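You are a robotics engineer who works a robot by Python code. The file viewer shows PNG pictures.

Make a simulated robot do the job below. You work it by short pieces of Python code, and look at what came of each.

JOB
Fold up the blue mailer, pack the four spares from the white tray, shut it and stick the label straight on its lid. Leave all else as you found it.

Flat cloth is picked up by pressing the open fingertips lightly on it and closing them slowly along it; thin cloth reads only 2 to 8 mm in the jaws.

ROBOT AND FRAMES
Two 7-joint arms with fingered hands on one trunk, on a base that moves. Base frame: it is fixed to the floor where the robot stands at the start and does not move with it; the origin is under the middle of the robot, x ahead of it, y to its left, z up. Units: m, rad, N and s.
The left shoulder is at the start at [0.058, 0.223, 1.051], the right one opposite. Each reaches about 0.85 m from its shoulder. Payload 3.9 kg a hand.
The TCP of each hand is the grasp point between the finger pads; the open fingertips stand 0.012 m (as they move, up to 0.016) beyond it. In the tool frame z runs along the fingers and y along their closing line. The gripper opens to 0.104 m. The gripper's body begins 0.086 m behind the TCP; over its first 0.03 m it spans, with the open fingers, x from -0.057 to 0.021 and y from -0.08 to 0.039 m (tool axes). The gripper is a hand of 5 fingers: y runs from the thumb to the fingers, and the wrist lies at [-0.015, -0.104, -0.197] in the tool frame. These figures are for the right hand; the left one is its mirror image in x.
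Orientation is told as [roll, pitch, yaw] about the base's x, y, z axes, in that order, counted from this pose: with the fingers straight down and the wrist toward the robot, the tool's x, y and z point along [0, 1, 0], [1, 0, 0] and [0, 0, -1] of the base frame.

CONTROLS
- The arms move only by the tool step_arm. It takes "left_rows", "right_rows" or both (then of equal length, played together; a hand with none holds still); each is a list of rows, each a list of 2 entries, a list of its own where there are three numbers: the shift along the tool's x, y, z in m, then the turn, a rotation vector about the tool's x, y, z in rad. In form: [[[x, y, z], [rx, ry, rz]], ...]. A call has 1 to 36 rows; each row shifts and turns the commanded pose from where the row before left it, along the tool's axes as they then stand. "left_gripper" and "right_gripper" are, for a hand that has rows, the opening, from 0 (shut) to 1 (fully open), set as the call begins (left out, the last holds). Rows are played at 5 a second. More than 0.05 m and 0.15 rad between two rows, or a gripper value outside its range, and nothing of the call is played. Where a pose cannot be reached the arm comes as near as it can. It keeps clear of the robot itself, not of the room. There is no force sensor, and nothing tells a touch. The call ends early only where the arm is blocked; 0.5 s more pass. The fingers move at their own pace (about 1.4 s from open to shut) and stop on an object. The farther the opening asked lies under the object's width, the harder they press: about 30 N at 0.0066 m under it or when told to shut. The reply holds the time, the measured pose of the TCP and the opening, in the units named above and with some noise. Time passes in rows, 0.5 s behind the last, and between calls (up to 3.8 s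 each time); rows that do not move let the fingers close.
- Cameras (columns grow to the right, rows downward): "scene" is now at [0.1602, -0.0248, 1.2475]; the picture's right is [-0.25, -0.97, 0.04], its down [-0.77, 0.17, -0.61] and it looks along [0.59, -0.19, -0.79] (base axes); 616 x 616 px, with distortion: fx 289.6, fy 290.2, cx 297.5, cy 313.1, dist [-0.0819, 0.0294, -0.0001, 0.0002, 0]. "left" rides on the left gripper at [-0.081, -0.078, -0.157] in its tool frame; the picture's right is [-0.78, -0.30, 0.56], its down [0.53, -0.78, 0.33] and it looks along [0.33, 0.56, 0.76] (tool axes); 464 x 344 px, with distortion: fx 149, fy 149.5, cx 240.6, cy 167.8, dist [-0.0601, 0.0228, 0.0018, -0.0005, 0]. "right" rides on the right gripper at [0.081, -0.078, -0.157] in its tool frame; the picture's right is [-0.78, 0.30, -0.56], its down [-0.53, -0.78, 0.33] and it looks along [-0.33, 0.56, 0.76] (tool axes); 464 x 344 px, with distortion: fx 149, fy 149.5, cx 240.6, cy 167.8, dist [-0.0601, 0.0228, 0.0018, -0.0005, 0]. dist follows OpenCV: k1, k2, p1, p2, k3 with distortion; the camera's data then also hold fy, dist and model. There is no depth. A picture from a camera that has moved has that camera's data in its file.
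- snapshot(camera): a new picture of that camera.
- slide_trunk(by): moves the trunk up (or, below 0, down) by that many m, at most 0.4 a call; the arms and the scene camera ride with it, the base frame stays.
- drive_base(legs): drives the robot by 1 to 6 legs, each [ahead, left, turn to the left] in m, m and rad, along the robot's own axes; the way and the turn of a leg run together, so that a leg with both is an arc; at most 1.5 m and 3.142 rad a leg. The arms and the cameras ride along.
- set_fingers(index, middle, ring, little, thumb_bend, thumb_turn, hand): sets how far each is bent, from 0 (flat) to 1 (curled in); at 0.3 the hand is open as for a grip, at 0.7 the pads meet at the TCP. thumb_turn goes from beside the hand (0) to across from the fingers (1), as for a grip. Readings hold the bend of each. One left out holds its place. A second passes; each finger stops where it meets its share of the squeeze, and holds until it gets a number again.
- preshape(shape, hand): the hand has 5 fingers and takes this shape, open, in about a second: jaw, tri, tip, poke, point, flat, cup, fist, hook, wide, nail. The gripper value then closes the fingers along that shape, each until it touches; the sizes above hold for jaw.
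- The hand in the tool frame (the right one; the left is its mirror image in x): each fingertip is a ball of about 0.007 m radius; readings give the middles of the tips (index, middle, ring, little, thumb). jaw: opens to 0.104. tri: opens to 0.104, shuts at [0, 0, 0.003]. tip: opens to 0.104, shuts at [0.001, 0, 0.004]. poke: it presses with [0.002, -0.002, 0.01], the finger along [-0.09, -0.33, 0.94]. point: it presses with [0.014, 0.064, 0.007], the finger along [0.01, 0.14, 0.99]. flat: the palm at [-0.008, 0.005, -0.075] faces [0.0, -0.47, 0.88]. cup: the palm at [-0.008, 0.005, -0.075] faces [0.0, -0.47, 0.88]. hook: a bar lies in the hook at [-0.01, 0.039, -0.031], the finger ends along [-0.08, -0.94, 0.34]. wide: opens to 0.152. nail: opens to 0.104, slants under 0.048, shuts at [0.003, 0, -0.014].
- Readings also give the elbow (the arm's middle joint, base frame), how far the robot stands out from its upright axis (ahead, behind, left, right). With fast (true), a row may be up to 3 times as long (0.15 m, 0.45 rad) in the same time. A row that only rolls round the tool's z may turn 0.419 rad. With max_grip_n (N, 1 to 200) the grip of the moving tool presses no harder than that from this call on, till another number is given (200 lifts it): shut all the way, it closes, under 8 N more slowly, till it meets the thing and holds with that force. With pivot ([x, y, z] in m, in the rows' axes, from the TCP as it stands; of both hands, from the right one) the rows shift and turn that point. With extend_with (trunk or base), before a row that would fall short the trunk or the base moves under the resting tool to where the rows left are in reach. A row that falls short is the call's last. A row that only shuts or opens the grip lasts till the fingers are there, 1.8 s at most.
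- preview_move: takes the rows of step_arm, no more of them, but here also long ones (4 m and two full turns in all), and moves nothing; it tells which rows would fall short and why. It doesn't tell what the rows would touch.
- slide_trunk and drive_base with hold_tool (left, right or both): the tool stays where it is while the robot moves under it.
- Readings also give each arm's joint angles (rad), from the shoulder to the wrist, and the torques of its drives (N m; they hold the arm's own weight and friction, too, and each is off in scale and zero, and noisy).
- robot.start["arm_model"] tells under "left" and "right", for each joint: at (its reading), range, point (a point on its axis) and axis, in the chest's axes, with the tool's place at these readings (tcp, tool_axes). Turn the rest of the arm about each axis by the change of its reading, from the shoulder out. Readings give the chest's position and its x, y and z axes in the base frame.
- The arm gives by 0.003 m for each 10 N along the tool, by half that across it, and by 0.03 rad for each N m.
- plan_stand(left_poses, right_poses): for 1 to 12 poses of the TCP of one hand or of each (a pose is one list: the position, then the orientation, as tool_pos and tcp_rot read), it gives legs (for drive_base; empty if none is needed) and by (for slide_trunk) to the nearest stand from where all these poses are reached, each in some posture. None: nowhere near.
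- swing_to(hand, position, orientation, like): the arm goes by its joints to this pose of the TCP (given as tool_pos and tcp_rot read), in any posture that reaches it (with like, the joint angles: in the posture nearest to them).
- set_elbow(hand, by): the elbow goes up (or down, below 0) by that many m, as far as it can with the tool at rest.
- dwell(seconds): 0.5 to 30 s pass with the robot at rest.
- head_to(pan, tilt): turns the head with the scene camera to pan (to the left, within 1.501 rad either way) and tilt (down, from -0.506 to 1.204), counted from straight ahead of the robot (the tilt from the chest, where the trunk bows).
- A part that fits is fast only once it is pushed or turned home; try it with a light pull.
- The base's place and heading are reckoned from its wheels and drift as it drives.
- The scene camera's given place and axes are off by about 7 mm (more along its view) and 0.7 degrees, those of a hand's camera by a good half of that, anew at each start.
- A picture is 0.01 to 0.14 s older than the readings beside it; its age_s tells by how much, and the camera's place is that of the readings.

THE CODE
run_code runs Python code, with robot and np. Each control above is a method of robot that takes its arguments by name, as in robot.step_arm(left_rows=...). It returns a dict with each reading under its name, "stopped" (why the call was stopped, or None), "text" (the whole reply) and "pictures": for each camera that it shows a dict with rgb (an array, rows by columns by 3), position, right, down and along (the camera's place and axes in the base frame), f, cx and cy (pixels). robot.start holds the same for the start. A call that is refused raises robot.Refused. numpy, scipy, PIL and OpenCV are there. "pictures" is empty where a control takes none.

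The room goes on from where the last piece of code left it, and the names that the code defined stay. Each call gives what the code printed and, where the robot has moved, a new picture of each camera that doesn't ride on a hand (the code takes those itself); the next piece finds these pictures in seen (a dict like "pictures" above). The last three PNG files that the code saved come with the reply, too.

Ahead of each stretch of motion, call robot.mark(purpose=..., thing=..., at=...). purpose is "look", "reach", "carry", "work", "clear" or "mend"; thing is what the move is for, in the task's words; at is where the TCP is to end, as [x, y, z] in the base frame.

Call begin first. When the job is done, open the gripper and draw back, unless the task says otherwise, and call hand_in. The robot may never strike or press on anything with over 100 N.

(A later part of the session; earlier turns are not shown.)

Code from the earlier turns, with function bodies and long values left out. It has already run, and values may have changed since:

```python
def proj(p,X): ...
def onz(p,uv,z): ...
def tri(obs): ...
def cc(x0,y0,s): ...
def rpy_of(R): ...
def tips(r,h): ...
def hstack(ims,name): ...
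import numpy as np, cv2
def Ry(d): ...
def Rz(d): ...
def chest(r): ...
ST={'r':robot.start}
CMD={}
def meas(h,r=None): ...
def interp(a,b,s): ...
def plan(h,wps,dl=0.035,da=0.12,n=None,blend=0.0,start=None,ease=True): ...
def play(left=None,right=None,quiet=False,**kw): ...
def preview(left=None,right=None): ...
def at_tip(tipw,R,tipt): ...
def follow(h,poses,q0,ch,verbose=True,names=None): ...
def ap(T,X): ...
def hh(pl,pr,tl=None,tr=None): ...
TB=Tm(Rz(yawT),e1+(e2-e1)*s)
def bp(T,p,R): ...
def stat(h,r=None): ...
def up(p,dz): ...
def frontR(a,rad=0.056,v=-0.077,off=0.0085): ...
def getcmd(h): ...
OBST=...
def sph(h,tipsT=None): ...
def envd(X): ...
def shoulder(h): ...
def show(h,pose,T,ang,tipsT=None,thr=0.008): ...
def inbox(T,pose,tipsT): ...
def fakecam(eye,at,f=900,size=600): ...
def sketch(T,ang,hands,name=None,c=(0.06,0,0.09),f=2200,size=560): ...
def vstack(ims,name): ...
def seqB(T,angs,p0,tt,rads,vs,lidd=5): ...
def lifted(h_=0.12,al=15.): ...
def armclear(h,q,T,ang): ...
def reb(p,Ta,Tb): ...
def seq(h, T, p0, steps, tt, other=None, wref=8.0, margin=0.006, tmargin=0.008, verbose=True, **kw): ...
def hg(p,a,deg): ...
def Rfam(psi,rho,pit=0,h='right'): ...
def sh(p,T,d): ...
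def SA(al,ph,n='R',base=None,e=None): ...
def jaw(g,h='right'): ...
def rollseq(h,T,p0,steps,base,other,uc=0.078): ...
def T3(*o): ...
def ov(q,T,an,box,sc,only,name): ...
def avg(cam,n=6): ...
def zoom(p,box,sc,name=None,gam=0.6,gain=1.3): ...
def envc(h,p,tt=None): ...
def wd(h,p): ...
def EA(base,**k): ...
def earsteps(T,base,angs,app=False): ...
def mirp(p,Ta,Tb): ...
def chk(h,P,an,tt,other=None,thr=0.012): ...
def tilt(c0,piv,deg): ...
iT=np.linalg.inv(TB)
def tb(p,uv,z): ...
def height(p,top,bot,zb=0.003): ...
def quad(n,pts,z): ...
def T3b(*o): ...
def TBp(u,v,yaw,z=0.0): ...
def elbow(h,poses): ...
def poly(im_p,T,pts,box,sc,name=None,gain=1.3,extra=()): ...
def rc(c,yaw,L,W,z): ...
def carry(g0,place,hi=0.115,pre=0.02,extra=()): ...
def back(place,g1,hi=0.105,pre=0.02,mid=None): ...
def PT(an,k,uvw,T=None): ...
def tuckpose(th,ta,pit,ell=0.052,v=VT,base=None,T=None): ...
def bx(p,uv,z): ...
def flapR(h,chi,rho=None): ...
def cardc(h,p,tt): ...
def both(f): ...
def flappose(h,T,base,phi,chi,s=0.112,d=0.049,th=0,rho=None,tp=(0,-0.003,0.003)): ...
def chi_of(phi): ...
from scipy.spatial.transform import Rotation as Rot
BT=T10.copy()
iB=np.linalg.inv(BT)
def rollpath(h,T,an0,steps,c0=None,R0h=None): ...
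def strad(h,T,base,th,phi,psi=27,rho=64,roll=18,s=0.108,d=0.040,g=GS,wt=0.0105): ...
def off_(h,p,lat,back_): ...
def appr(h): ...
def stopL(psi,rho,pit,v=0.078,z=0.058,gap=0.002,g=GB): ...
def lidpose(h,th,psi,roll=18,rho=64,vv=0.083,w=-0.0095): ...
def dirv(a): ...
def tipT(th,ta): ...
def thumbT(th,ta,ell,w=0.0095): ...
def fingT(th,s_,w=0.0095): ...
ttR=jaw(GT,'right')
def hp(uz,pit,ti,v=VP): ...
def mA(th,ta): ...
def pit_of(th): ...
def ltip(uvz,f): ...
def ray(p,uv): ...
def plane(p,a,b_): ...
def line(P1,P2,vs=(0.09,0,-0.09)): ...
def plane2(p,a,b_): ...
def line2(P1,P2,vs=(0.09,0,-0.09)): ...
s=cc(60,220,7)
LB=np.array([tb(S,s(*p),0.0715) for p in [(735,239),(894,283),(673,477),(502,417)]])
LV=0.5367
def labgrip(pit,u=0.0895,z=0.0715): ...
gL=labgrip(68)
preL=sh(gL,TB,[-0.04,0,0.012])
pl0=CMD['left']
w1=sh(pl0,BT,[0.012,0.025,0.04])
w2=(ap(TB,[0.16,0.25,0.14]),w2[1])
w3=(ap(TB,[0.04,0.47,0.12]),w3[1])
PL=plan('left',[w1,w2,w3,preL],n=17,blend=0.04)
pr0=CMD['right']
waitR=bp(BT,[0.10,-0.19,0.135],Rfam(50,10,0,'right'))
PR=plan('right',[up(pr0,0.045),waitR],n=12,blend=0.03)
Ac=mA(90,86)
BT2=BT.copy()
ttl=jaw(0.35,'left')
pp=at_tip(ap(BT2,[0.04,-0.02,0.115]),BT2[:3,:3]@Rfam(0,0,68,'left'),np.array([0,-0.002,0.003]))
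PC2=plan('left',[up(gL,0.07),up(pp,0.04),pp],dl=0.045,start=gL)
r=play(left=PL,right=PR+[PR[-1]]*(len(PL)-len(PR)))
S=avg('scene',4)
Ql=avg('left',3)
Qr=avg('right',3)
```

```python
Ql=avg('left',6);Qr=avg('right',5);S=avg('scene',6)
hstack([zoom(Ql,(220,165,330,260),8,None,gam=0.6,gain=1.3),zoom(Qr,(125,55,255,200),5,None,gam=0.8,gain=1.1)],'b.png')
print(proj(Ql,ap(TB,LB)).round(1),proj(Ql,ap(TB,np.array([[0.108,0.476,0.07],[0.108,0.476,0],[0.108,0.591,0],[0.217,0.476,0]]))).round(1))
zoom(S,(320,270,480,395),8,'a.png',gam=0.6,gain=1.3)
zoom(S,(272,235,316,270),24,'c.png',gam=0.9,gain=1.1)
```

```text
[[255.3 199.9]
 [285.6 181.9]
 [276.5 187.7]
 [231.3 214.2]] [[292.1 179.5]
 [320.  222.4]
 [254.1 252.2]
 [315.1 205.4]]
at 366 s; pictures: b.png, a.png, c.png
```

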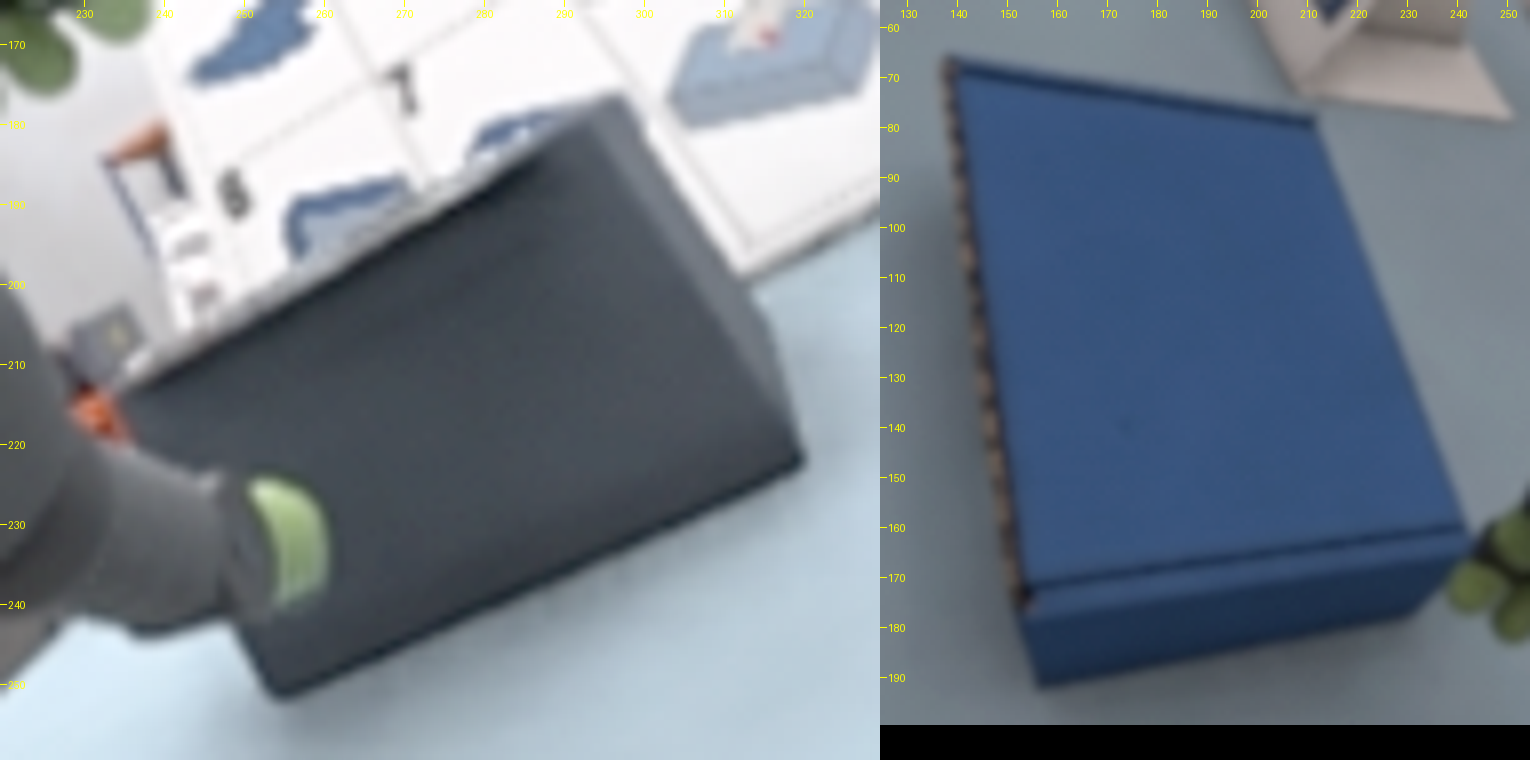

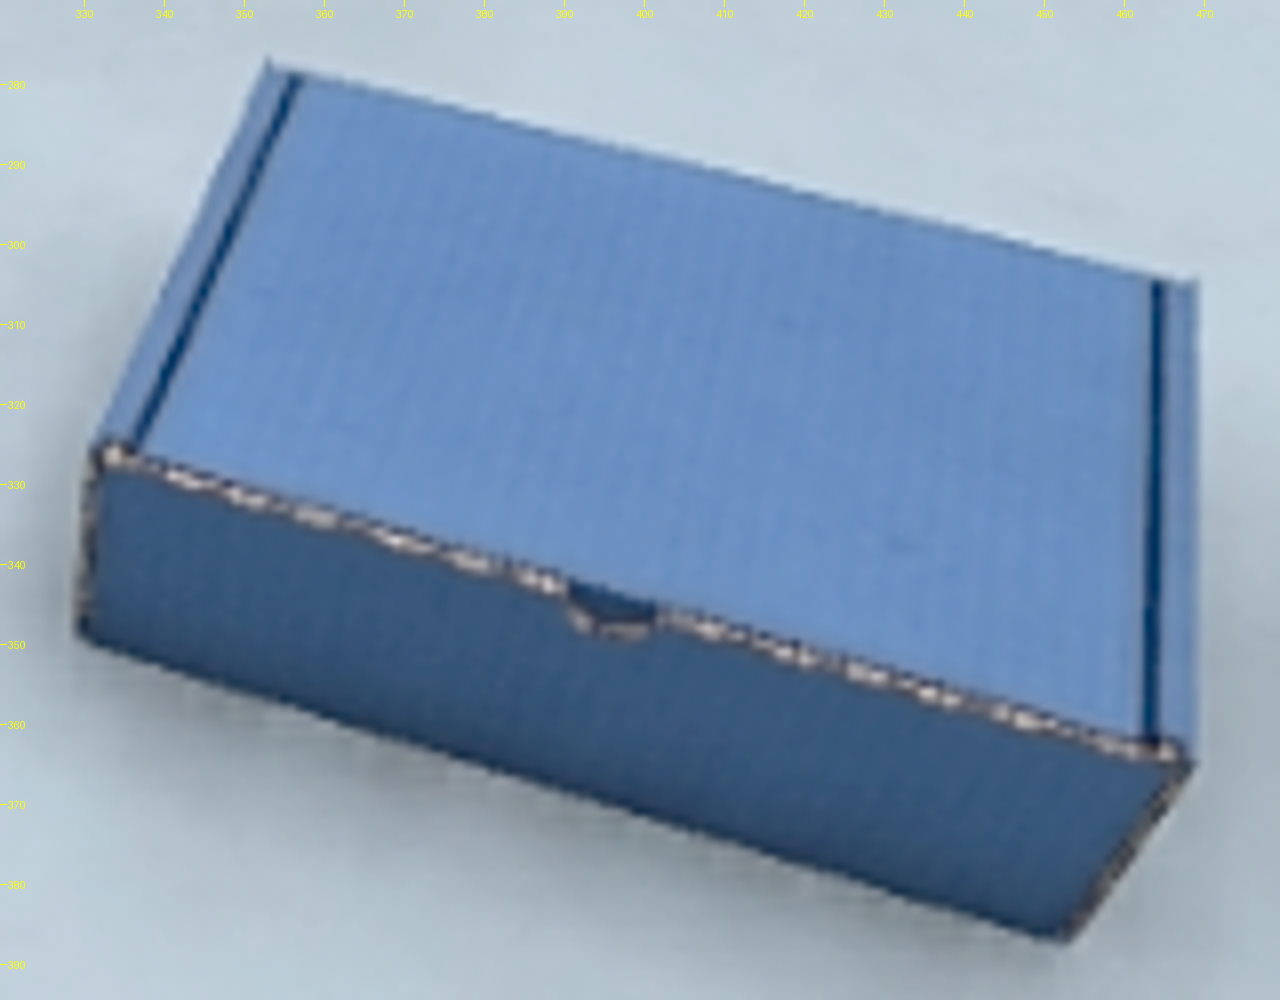

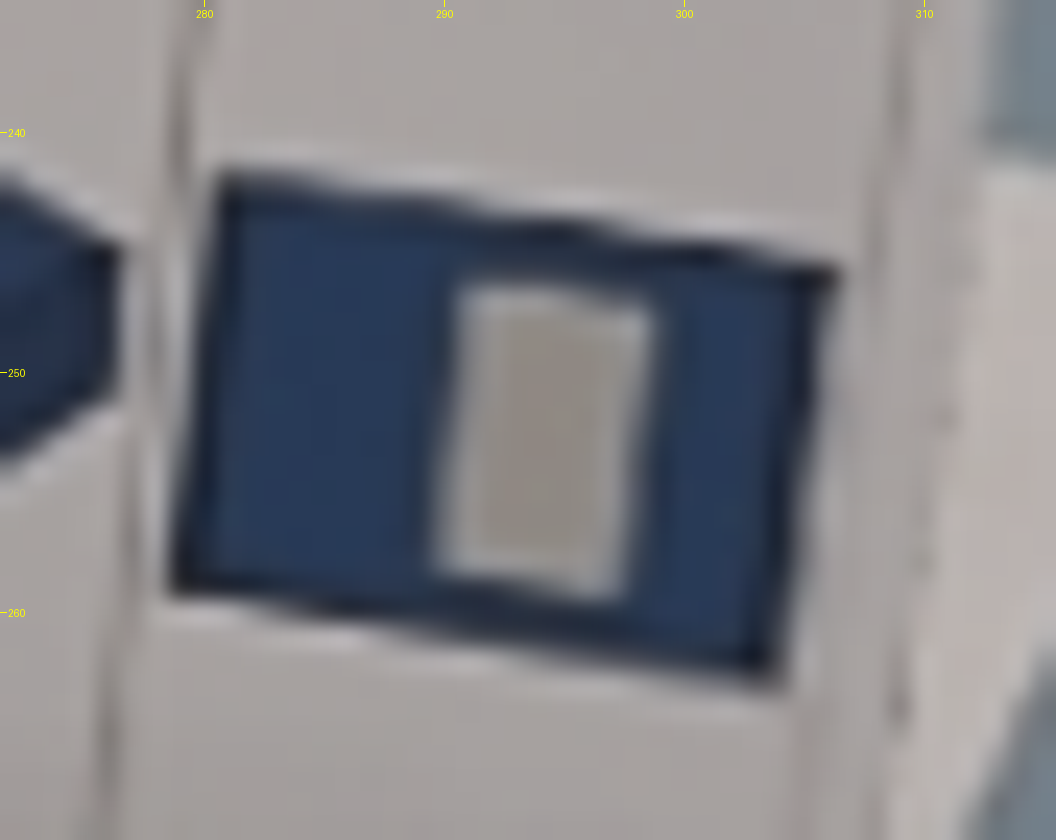

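```python
import cv2
Hc=cv2.getPerspectiveTransform(np.float32([(218,163),(848,265),(785,700),(160,598)]),np.float32([(0.1625,0.124),(0.1625,-0.124),(-0.0015,-0.124),(-0.0015,0.124)]))
tg=cv2.perspectiveTransform(np.float32([[(458,275),(662,308),(625,605),(430,572)]]),Hc)[0];print(tg.round(4),tg.mean(0))
s=cc(320,270,8);q=cc(125-176,55,5)
CB=[]
for a,b_ in (((268,60),(1315,117)),((1198,279),(1470,545)),((1196,765),(1022,617)),((90,440),(945,55))):
    X,e=tri([(S,s(*a)),(Qr,q(*b_))]);CB.append(ap(iB,X));print(CB[-1].round(4),np.abs(e).max().round(1),ap(iB,onz(S,s(*a),0.854+0.075)).round(4))
CB=np.array(CB);print(CB.mean(0),np.degrees(np.arctan2(*(CB[0]-CB[1]+CB[3]-CB[2])[:2])))
robot.mark(purpose='reach',thing='label',at=[float(x) for x in gL[0]])
r=play(left=plan('left',[gL],n=5),left_gripper=0.3)
stat('left')
Ql=avg('left',4);S2=avg('scene',4)
tp=list(tips(ST['r'],'left'))
poly(Ql,TB,[LB],(190,140,330,260),7,'b.png')
poly(S2,TB,[LB],(110,240,215,310),10,'a.png',extra=tp)
```

```text
[[ 0.1357  0.0255]
 [ 0.1357 -0.0549]
 [ 0.0241 -0.0568]
 [ 0.0245  0.0205]] [ 0.08   -0.0164]
[0.1622 0.1228 0.0743] 0.5 [0.1632 0.1232 0.075 ]
[ 0.1568 -0.1233  0.0785] 0.7 [ 0.1634 -0.1242  0.075 ]
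[ 0.003  -0.1239  0.074 ] 0.1 [ 0.0022 -0.1234  0.075 ]
[0.0044 0.124  0.0749] 0.7 [0.006  0.1248 0.075 ]
[ 0.0816 -0.0001  0.0754] 0.8001523348712876
left pos [0.4778 0.3609 0.9267] err mm [-0.1  0.3  0.7] rot err [-0.002  0.003 -0.003] w 0.03 q [0.066, 0.429, 0.888, 1.503, 1.963, -0.833, -1.449]
left err [-0.1  0.3  0.7] tips z [0.9394 0.9397 0.9398 0.9472 0.8979] bend [0.57, 0.58, 0.58, 0.58, 0.58, 1.0] tq [3.87, 11.75, 2.52, 6.63, 0.88, 0.05, 0.0]
at 367 s; pictures: scene, b.png, a.png
```

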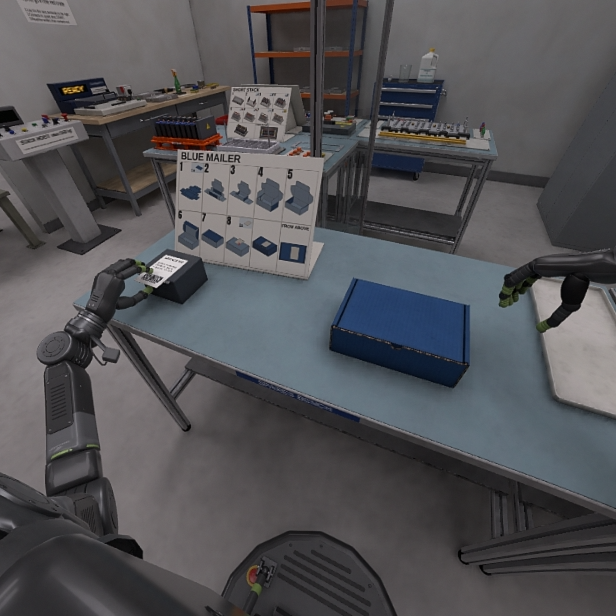

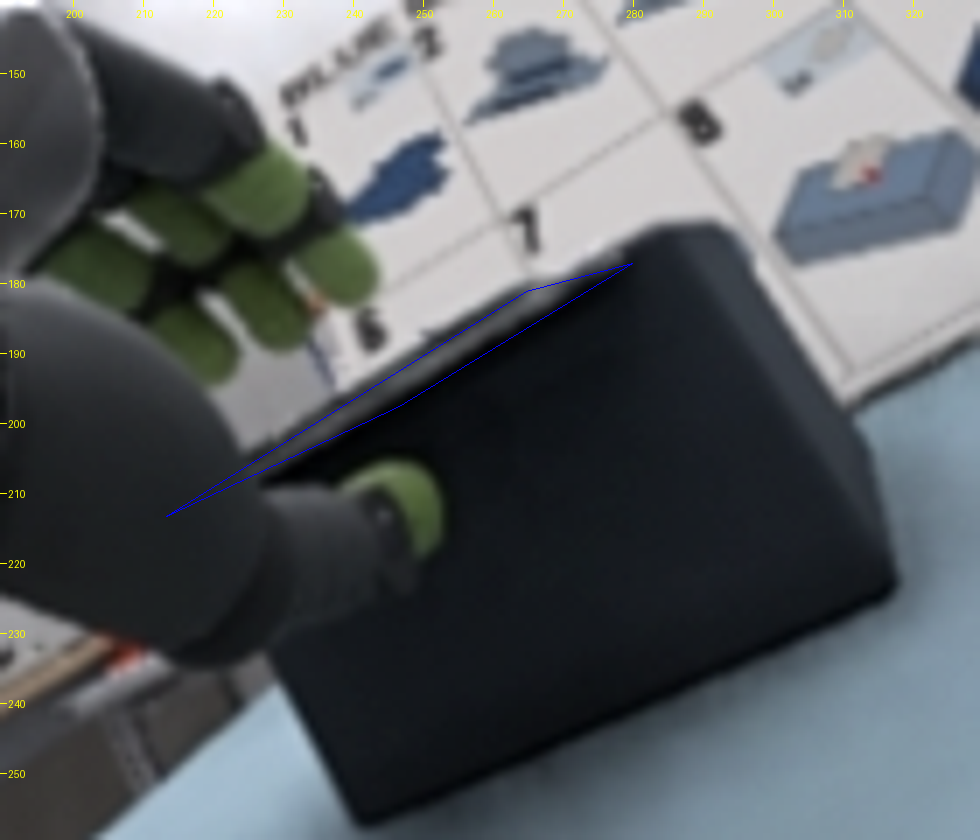

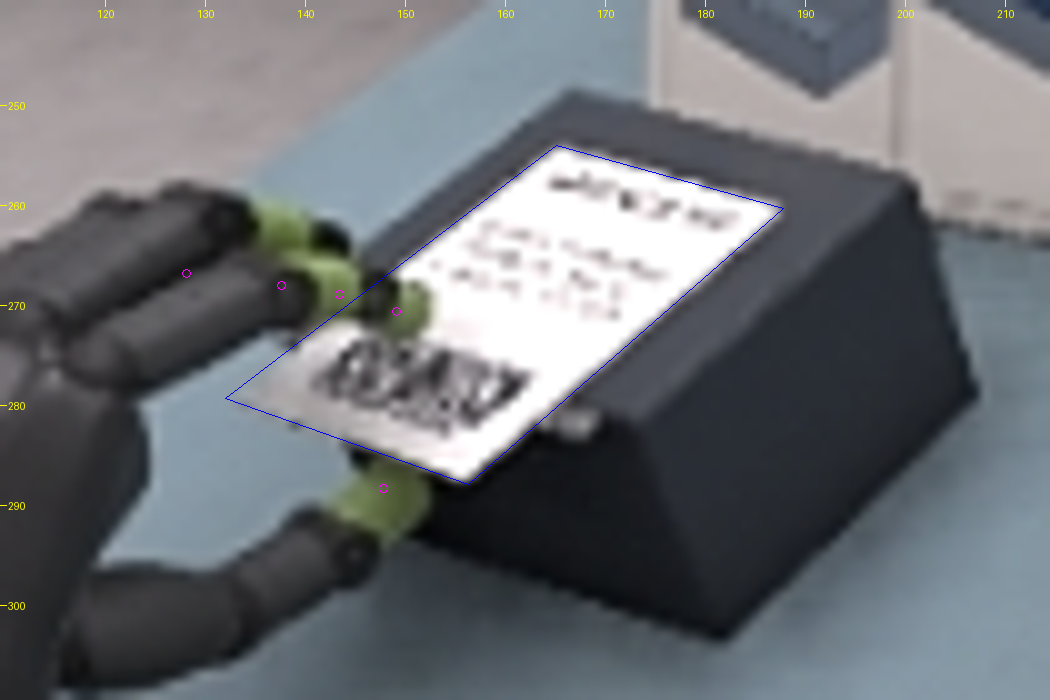

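```python
gL2=sh(gL,TB,[0.002,0,0.0])
r=play(left=[gL2,gL2],left_gripper=0.0,max_grip_n=8)
r=play(left=[gL2],left_gripper=0.0,max_grip_n=8) if r['left_width']>0.002 else r
stat('left');print(r['left_fingertips'],ap(iT,tips(r,'left')).round(4))
Ql=avg('left',4);S2=avg('scene',4)
poly(Ql,TB,[LB],(190,140,330,260),7,'b.png')
poly(S2,TB,[LB],(110,240,215,310),10,'a.png')
```

```text
left pos [0.4797 0.3606 0.9274] err mm [-0.2 -0.3  1.4] rot err [-0.002  0.003 -0.003] w 0.0036 q [0.072, 0.431, 0.885, 1.497, 1.962, -0.833, -1.452]
left pos [0.4807 0.36   0.928 ] err mm [ 0.8 -0.9  2. ] rot err [ 0.002  0.002 -0.003] w 0.0 q [0.072, 0.431, 0.885, 1.497, 1.963, -0.833, -1.454]
left err [ 0.8 -0.9  2. ] tips z [0.9228 0.9246 0.9242 0.9263 0.913 ] bend [0.69, 0.7, 0.71, 0.71, 0.7, 1.0] tq [3.02, 10.84, 2.26, 4.56, 0.44, -0.2, -0.01]
[[-0.0065, 0.0042, 0.0054], [0.0113, 0.0052, 0.0033], [0.0278, 0.0038, 0.0011], [0.0431, 0.0006, -0.0123], [0.0004, -0.0073, 0.0033]] [[0.0967 0.5292 0.0783]
 [0.0952 0.547  0.0801]
 [0.0927 0.5635 0.0797]
 [0.0791 0.5788 0.0818]
 [0.0905 0.5361 0.0685]]
at 369 s; pictures: scene, b.png, a.png
```

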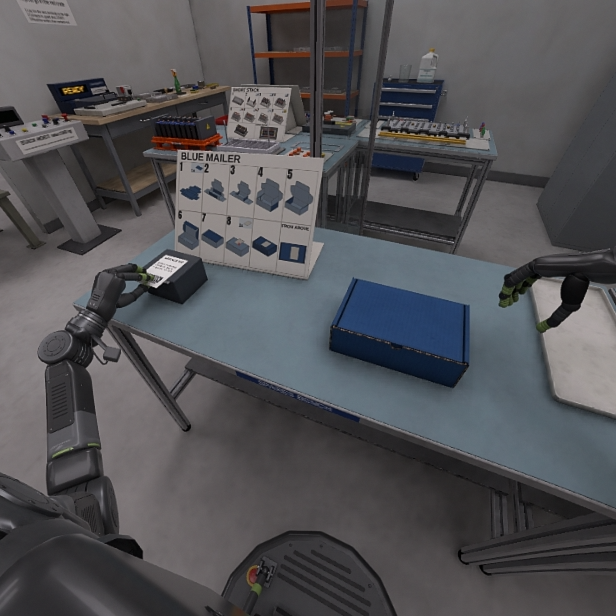

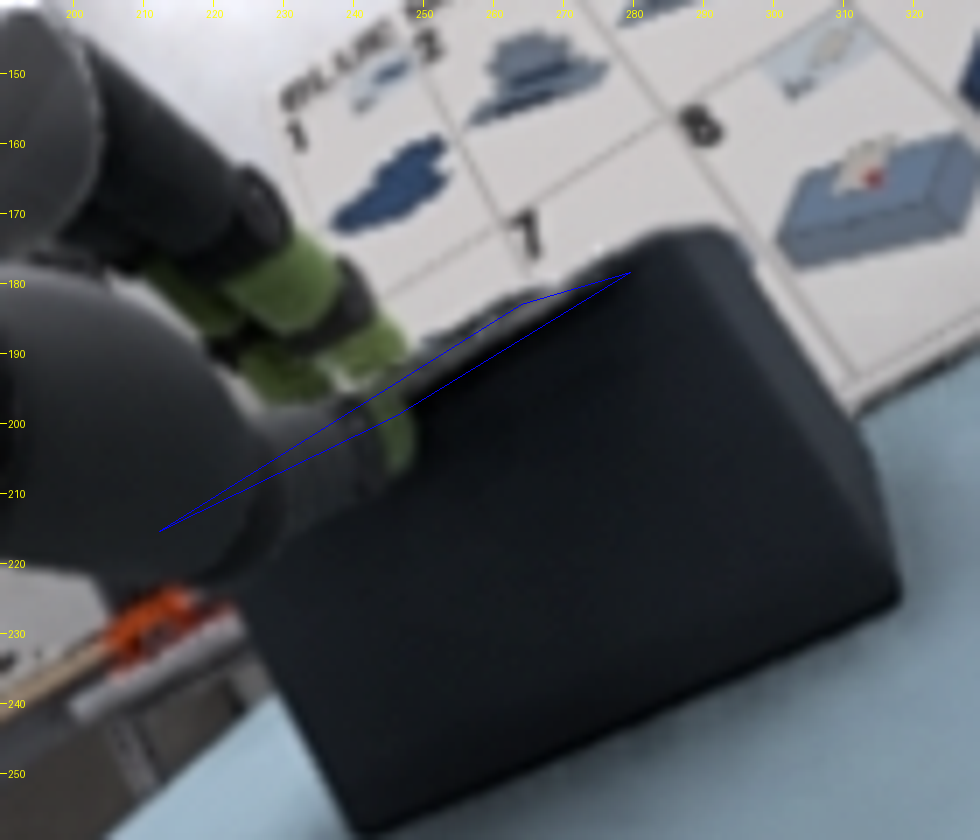

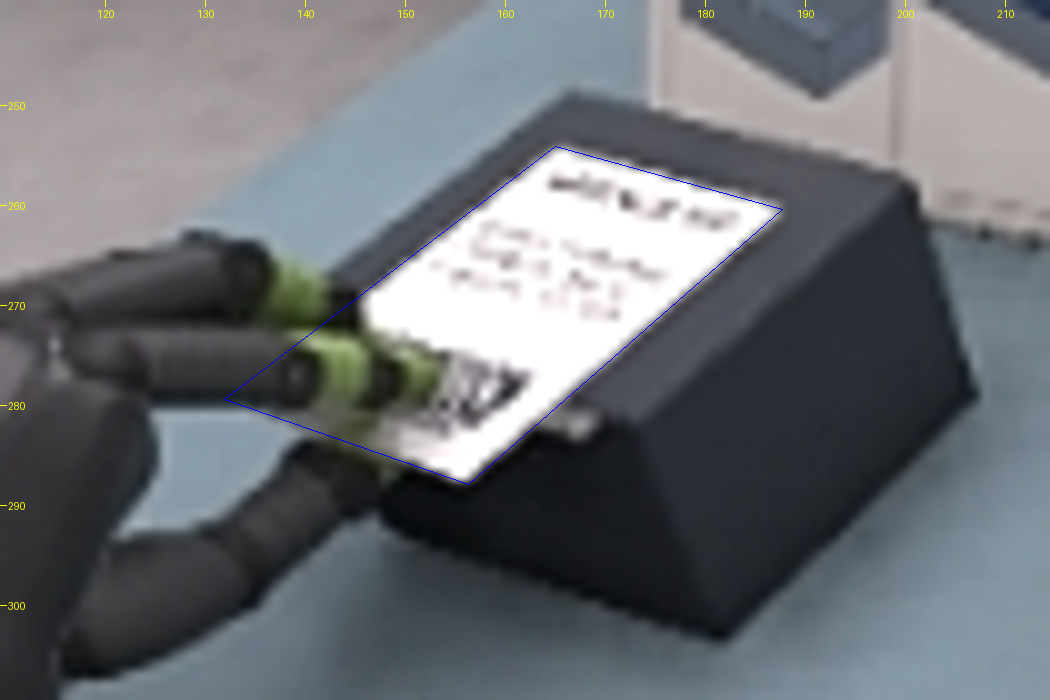

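```python
robot.mark(purpose='carry',thing='label',at=[float(x) for x in pp[0]])
P=[sh(gL2,TB,[du,0,dz]) for du,dz in ((0,0.004),(0,0.009),(0.0005,0.016),(0.001,0.025),(0.001,0.036),(-0.002,0.05),(-0.006,0.066))]
r=play(left=P[:3])
stat('left');print(r['left_fingertips'])
e=meas('left')[0]-CMD['left'][0]
if abs(e[2])<0.005:
    r=play(left=P[3:]);stat('left');print(r['left_fingertips'])
Ql=avg('left',4);S2=avg('scene',4)
zoom(Ql,(170,130,340,280),6,'b.png',gam=0.6,gain=1.3)
zoom(S2,(90,215,215,310),10,'a.png',gam=0.8,gain=1.1)
```

```text
left pos [0.4812 0.3618 0.9422] err mm [0.8 0.9 0.2] rot err [-0.     0.003 -0.   ] w 0.0 q [0.065, 0.452, 0.88, 1.529, 1.944, -0.81, -1.398]
left err [0.8 0.9 0.2] tips z [0.9373 0.9374 0.9363 0.9404 0.9272] bend [0.69, 0.71, 0.71, 0.72, 0.7, 1.0] tq [4.5, 12.83, 2.25, 5.99, 0.74, 0.16, 0.04]
[[-0.0052, 0.0042, 0.0047], [0.0109, 0.0041, 0.0042], [0.0268, 0.0016, 0.0009], [0.0431, 0.0006, -0.0123], [0.0004, -0.0073, 0.0033]]
left pos [0.4728 0.3608 0.9917] err mm [-1.1  0.7 -0.3] rot err [-0.002  0.006  0.002] w 0.0 q [0.009, 0.536, 0.878, 1.639, 1.906, -0.731, -1.22]
left err [-1.1  0.7 -0.3] tips z [0.9871 0.9869 0.9858 0.9899 0.9771] bend [0.69, 0.71, 0.71, 0.72, 0.7, 1.0] tq [4.21, 13.61, 3.4, 5.83, 0.7, 0.36, 0.05]
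[[-0.0061, 0.0049, 0.0056], [0.0109, 0.0041, 0.0042], [0.0268, 0.0016, 0.0009], [0.0431, 0.0006, -0.0123], [-0.0006, -0.0069, 0.0033]]
at 371 s; pictures: scene, b.png, a.png
```

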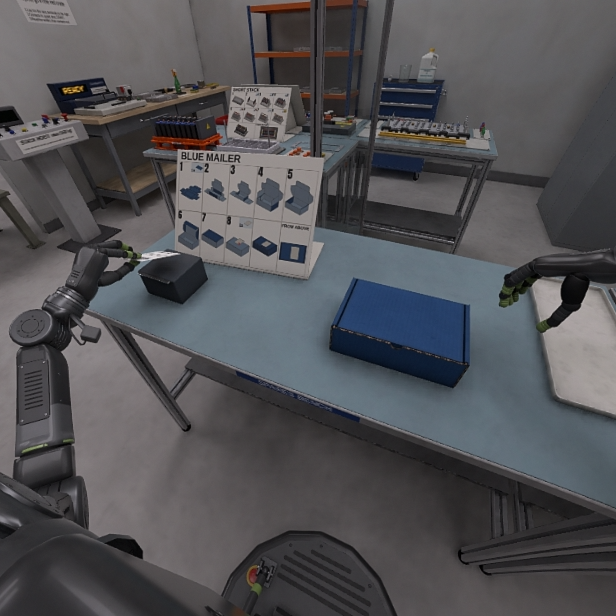

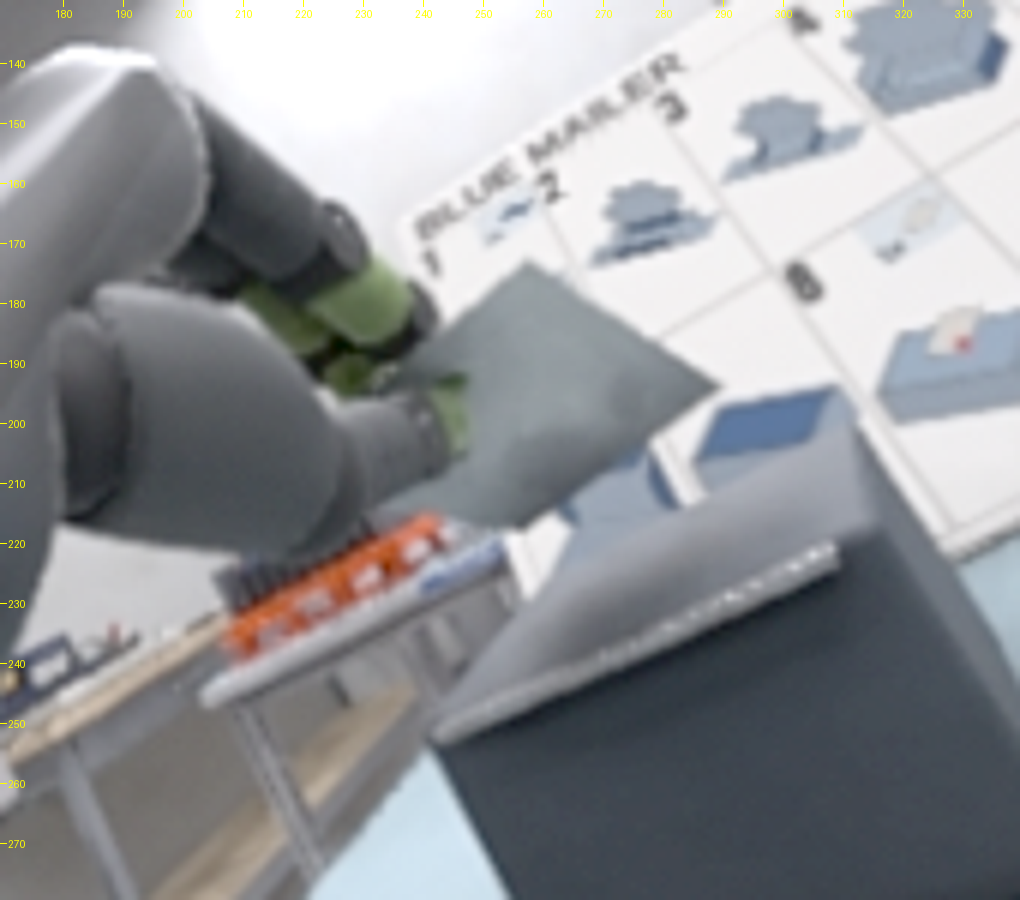

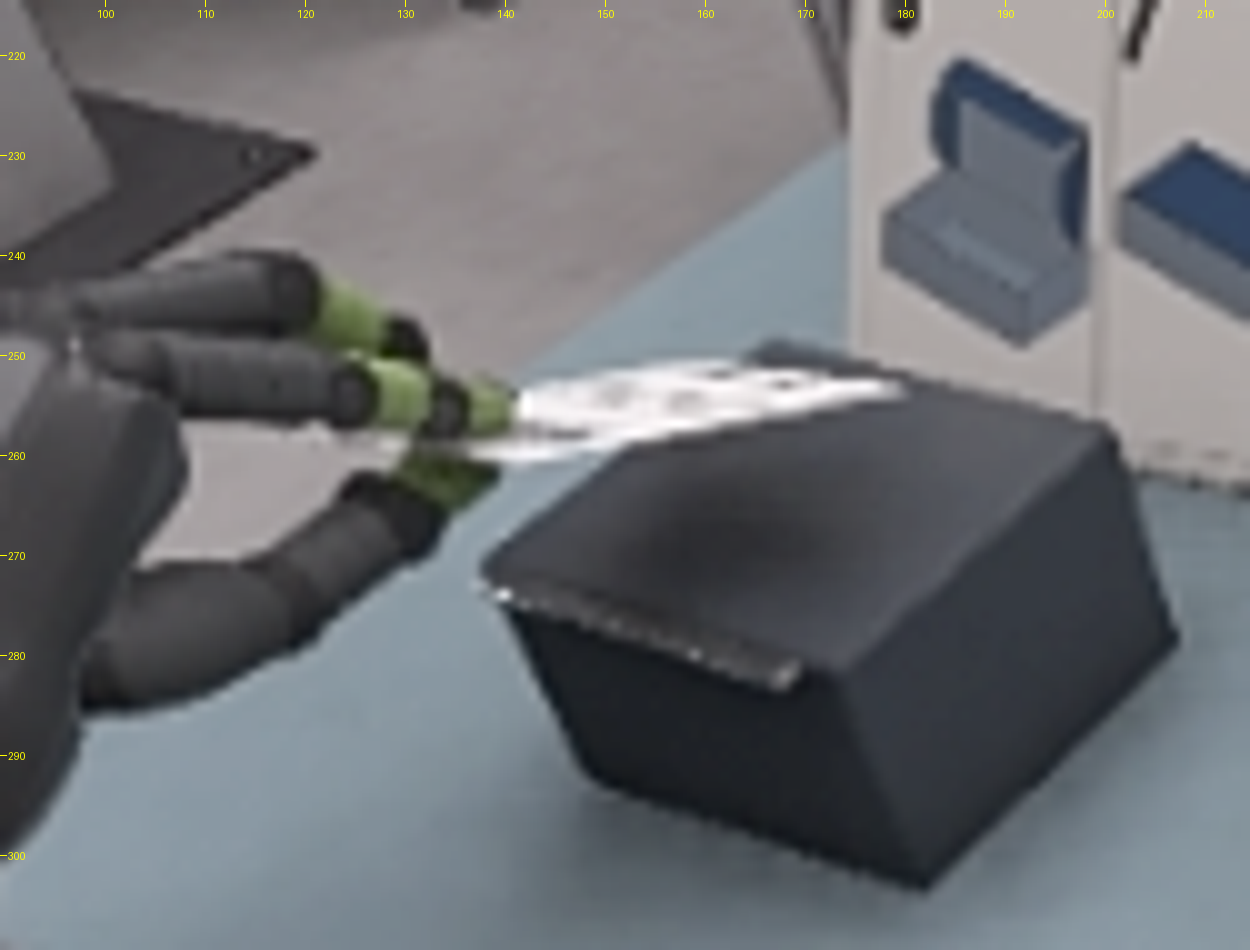

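```python
l=cc(170,130,6);s=cc(90,215,10)
from scipy.optimize import least_squares
LM=np.array([[-0.0575,-0.0395,0],[0.0575,-0.0395,0],[0.0575,0.0395,0],[-0.0575,0.0395,0]]) # near-right, far-right, far-left, near-left
def fitlab(obs,c0,R0_):
    def f(x):
        R=Rot.from_rotvec(x[3:]).as_matrix()@R0_;X=x[:3]+LM@R.T
        return np.concatenate([(proj(p,X[i])[0]-np.array(uv)) for p,i,uv in obs])
    o=least_squares(f,np.r_[c0,0,0,0],x_scale=[.01]*3+[.1]*3)
    return o.x[:3],Rot.from_rotvec(o.x[3:]).as_matrix()@R0_,o.fun.round(1)
g=meas('left')
obs=[(Ql,0,l(528,258)),(Ql,1,l(724,385)),(Ql,2,l(520,526)),(S2,0,s(510,465)),(S2,1,s(910,390)),(S2,2,s(712,358))]
cL,RL,res=fitlab(obs,g[0]+g[1][:,2]*0.048,TB[:3,:3]@Ry(22));print(res)
print('label rpy in TB',Rot.from_matrix(TB[:3,:3].T@RL).as_euler('xyz',degrees=True).round(1),ap(iT,cL+LM@RL.T).round(4))
cLt=g[1].T@(cL-g[0]);RLt=g[1].T@RL;print(cLt.round(4),(cLt+LM@RLt.T).round(4))
```

```text
[-0.5  0.4  0.9 -0.6  0.2  0.3  0.6 -0.2  1.  -0.2 -2.  -0.2]
label rpy in TB [-6.4 23.5 -2.4] [[0.0726 0.4994 0.1478]
 [0.1779 0.4949 0.1019]
 [0.1778 0.5735 0.0939]
 [0.0724 0.5779 0.1398]]
[-0.0012 -0.0017  0.0469] [[-0.0382  0.0033 -0.0121]
 [-0.0429  0.0008  0.1028]
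 [ 0.0357 -0.0066  0.1058]
 [ 0.0404 -0.0041 -0.0091]]
at 371 s; pictures: none, as the robot has not moved
```

```python
BC=BT.copy();BC[:3,:3]=BT[:3,:3]@Rz(-0.6);BC[:3,3]=ap(BT,[0.0035,0.0005,0]);iC=np.linalg.inv(BC)
ZL=0.0755;TU,TV=0.080,-0.0165
def labplace(beta,dz=0.0,cLt=None,RLt=None):
    cLt=globals()['cLt'] if cLt is None else cLt;RLt=globals()['RLt'] if RLt is None else RLt
    Rl=BC[:3,:3]@Ry(beta);far=ap(BC,[TU+0.0575,TV,ZL+0.0004+dz]);c=far-Rl@np.array([0.0575,0,0])
    R=Rl@RLt.T;return (c-R@cLt,R)
ttl=np.array(ST['r']['left_fingertips'])
for be in (15,18,21):
    p=labplace(be);print(be,ap(iC,p[0]).round(3),np.degrees(rpy_of(BC[:3,:3].T@p[1])).round(1),wd('left',p),show('left',p,BC,Ac,ttl,thr=0.025),show('left',p,BC,Ac,jaw(0.15,'left'),thr=0.025),round(envc('left',p,ttl),3))
pf=labplace(19);hov=labplace(19,0.014)
PCl=plan('left',[sh(CMD['left'],TB,[0.005,-0.06,0.012]),sh(labplace(19,0.045),BC,[-0.01,0.08,0]),hov],dl=0.04,blend=0.04)
print(len(PCl),min(ap(iT,p[0]+(cLt+LM@RLt.T)@p[1].T)[:,2].min() for p in PCl[:-1]))
rr=preview(left=PCl+[pf])
follow('left',PCl[1::2],ST['r']['left_joint angles'],chest(ST['r']));
print(robot.start['arm_model']['left'])
```

```text
15 [ 0.037 -0.017  0.104] [ 23.1 -75.2 -21.6] 0.414 F:t 7 lid:t 7 tuck:t 7 F:t 2 lid:t 2 tuck:t 1 0.029
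18 [ 0.038 -0.017  0.109] [ 19.5 -72.4 -18.1] 0.405 F:t 14 lid:t 14 tuck:t 13 F:t 9 lid:t 8 tuck:t 8 0.041
21 [ 0.04  -0.017  0.114] [ 16.8 -69.5 -15.6] 0.396 F:t 21 lid:t 20 tuck:t 20 F:t 16 lid:t 15 tuck:t 14 0.054
16 0.09884262680515743
every row is in reach
left fingertips at the last pose, as now bent (base frame): [[0.63, -0.219, 0.966], [0.626, -0.202, 0.967], [0.621, -0.187, 0.967], [0.606, -0.173, 0.973], [0.624, -0.213, 0.955]]
0 [-0.05  0.46  0.8   1.86  1.75 -0.59 -1.06] worst 0.0 elbow [0.07 0.1  0.85] wrist [0.27 0.29 0.98]
1 [-0.09  0.38  0.65  2.07  1.46 -0.44 -0.86] worst 0.0 elbow [0.06 0.07 0.84] wrist [0.29 0.21 0.98]
2 [-0.05  0.21  0.49  2.22  1.08 -0.43 -0.69] worst 0.0 elbow [0.08 0.02 0.82] wrist [0.31 0.13 0.98]
3 [-0.01 -0.01  0.32  2.3   0.78 -0.45 -0.67] worst 0.0 elbow [ 0.1  -0.05  0.81] wrist [0.33 0.05 0.98]
4 [-0.02 -0.18  0.11  2.31  0.51 -0.39 -0.68] worst 0.0 elbow [ 0.11 -0.12  0.81] wrist [ 0.35 -0.02  0.97]
5 [-0.03 -0.34 -0.1   2.24  0.24 -0.28 -0.67] worst 0.0 elbow [ 0.11 -0.17  0.83] wrist [ 0.37 -0.1   0.97]
6 [-0.06 -0.37 -0.26  2.09 -0.14 -0.12 -0.49] worst 0.0269 elbow [ 0.11 -0.18  0.83] wrist [ 0.39 -0.16  0.95]
7 [-0.08 -0.37 -0.29  1.93 -0.22  0.03 -0.52] worst 0.068 elbow [ 0.1  -0.18  0.83] wrist [ 0.39 -0.19  0.91]
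{'at': [2.0347, 0.32603, -1.25192, 1.62577, -1.897, 1.77954, -1.92929], 'range': [[-1.15192, 2.96706], [-0.40143, 2.56563], [-2.56563, 2.56563], [0.03491, 2.51327], [-2.86234, 2.86234], [-2.00713, 2.00713], [-3.00197, 3.00197]], 'point': [[0.0382, 0.1553, 0.0002], [0.0382, 0.2248, 0.0], [0.1215, 0.2564, 0.0418], [0.3182, 0.312, 0.1475], [0.3434, 0.2288, 0.1946], [0.3607, 0.0406, 0.2757], [0.4008, 0.0405, 0.238]], 'axis': [[-0.0003, -1.0, 0.0017], [-0.4489, 0.0016, 0.8936], [-0.8466, -0.3208, -0.4247], [0.5159, -0.2984, -0.803], [-0.0842, 0.9152, -0.3942], [0.6422, 0.3523, 0.6808], [-0.7279, 0.0019, 0.6857]], 'slides': [False, False, False, False, False, False, False], 'tcp': [0.4969, 0.0251, 0.0989], 'tool_axes': [[0.0004, 1.0, -0.0024], [0.9857, 0.0, 0.1687], [0.1687, -0.0024, -0.9857]]}
at 371 s; pictures: scene
```

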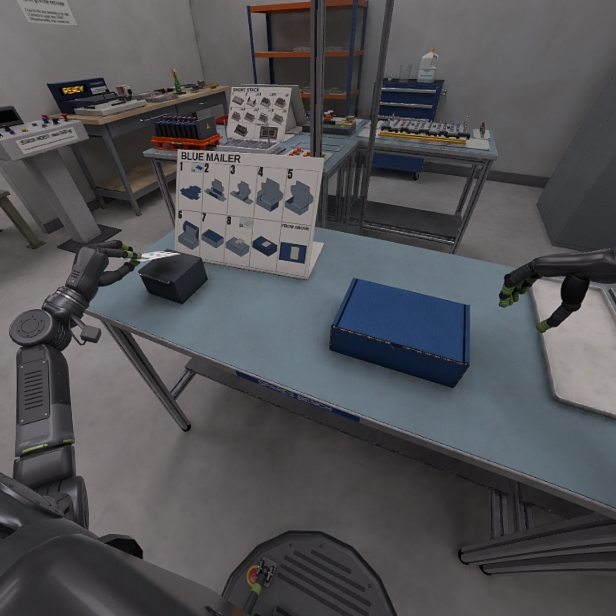

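```python
ttp=jaw(0.03,'right')
def pinR(u,v,z,psi=70,rho=-4,pit=-15): return at_tip(ap(BC,[u,v,z+0.0095]),BC[:3,:3]@Rfam(psi,rho,pit,'right'),ttp[0])
hvR=pinR(0.128,TV-0.03,0.125)
print(wd('right',hvR),wd('right',pinR(0.126,TV,0.079)),ap(iC,pinR(0.126,TV,0.079)[0]+ttp@hvR[1].T).round(4),hh(hov,hvR,ttl,ttp),hh(pf,pinR(0.05,TV,0.0755),ttl,ttp))
PR=plan('right',[hvR],n=10)
robot.mark(purpose='carry',thing='label',at=[float(x) for x in pf[0]])
r=play(left=PCl,right=[CMD['right']]*(len(PCl)-len(PR))+PR,right_gripper=0.03)
stat('left');stat('right');print(r['left_elbow'],r['left_fingertips'])
S=avg('scene',5);Ql=avg('left',4);Qr=avg('right',4)
g=meas('left');lab=ap(iC,g[0]+(cLt+LM@RLt.T)@g[1].T);print(lab.round(4))
tgt=rc([TU,TV],0,0.115,0.079,ZL)
poly(S,BC,[lab,tgt],(335,265,475,385),9,'a.png')
hstack([poly(Ql,BC,[lab,tgt],(200,130,400,300),4),poly(Qr,BC,[lab,tgt],(110,110,310,280),4)],'b.png')
```

```text
0.586 0.588 [[ 0.126  -0.0165  0.0885]
 [ 0.1419 -0.0223  0.0897]
 [ 0.1574 -0.0258  0.0944]
 [ 0.1724 -0.0261  0.1065]
 [ 0.1254 -0.0346  0.0946]] ('f0', 'f0', 72) ('f0', 't', -3)
left pos [ 0.6226 -0.2126  0.9761] err mm [-0.9  0.7 -2.4] rot err [0.004 0.004 0.001] w 0.0 q [0.377, 0.14, -0.894, 1.936, 1.826, 0.916, -1.977]
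right pos [ 0.7198 -0.2379  0.9943] err mm [ 0.1  0.1 -0.7] rot err [-0.007  0.005  0.001] w 0.0034 q [1.609, 0.157, -1.176, 0.892, 1.429, -1.491, -0.538]
left err [-0.9  0.7 -2.4] tips z [0.9699 0.9728 0.973  0.978  0.9615] bend [0.7, 0.71, 0.71, 0.72, 0.7, 1.0] tq [7.79, -3.04, 2.36, 6.0, -0.73, -0.44, 0.01]
right err [ 0.1  0.1 -0.7] tips z [0.9802 0.9818 0.987  0.9989 0.9869] bend [0.69, 0.69, 0.68, 0.69, 0.69, 1.0] tq [20.46, -0.6, 5.17, 1.59, 0.14, 0.41, -0.02]
[0.2134, -0.0135, 0.8275] [[-0.0045, 0.0032, 0.0056], [0.0109, 0.0041, 0.0042], [0.0272, 0.0011, -0.0001], [0.0431, 0.0006, -0.0123], [-0.0006, -0.0069, 0.0033]]
[[ 0.0281 -0.0552  0.1248]
 [ 0.1367 -0.0549  0.087 ]
 [ 0.1366  0.0241  0.0873]
 [ 0.028   0.0238  0.1252]]
at 376 s; pictures: scene, a.png, b.png
```

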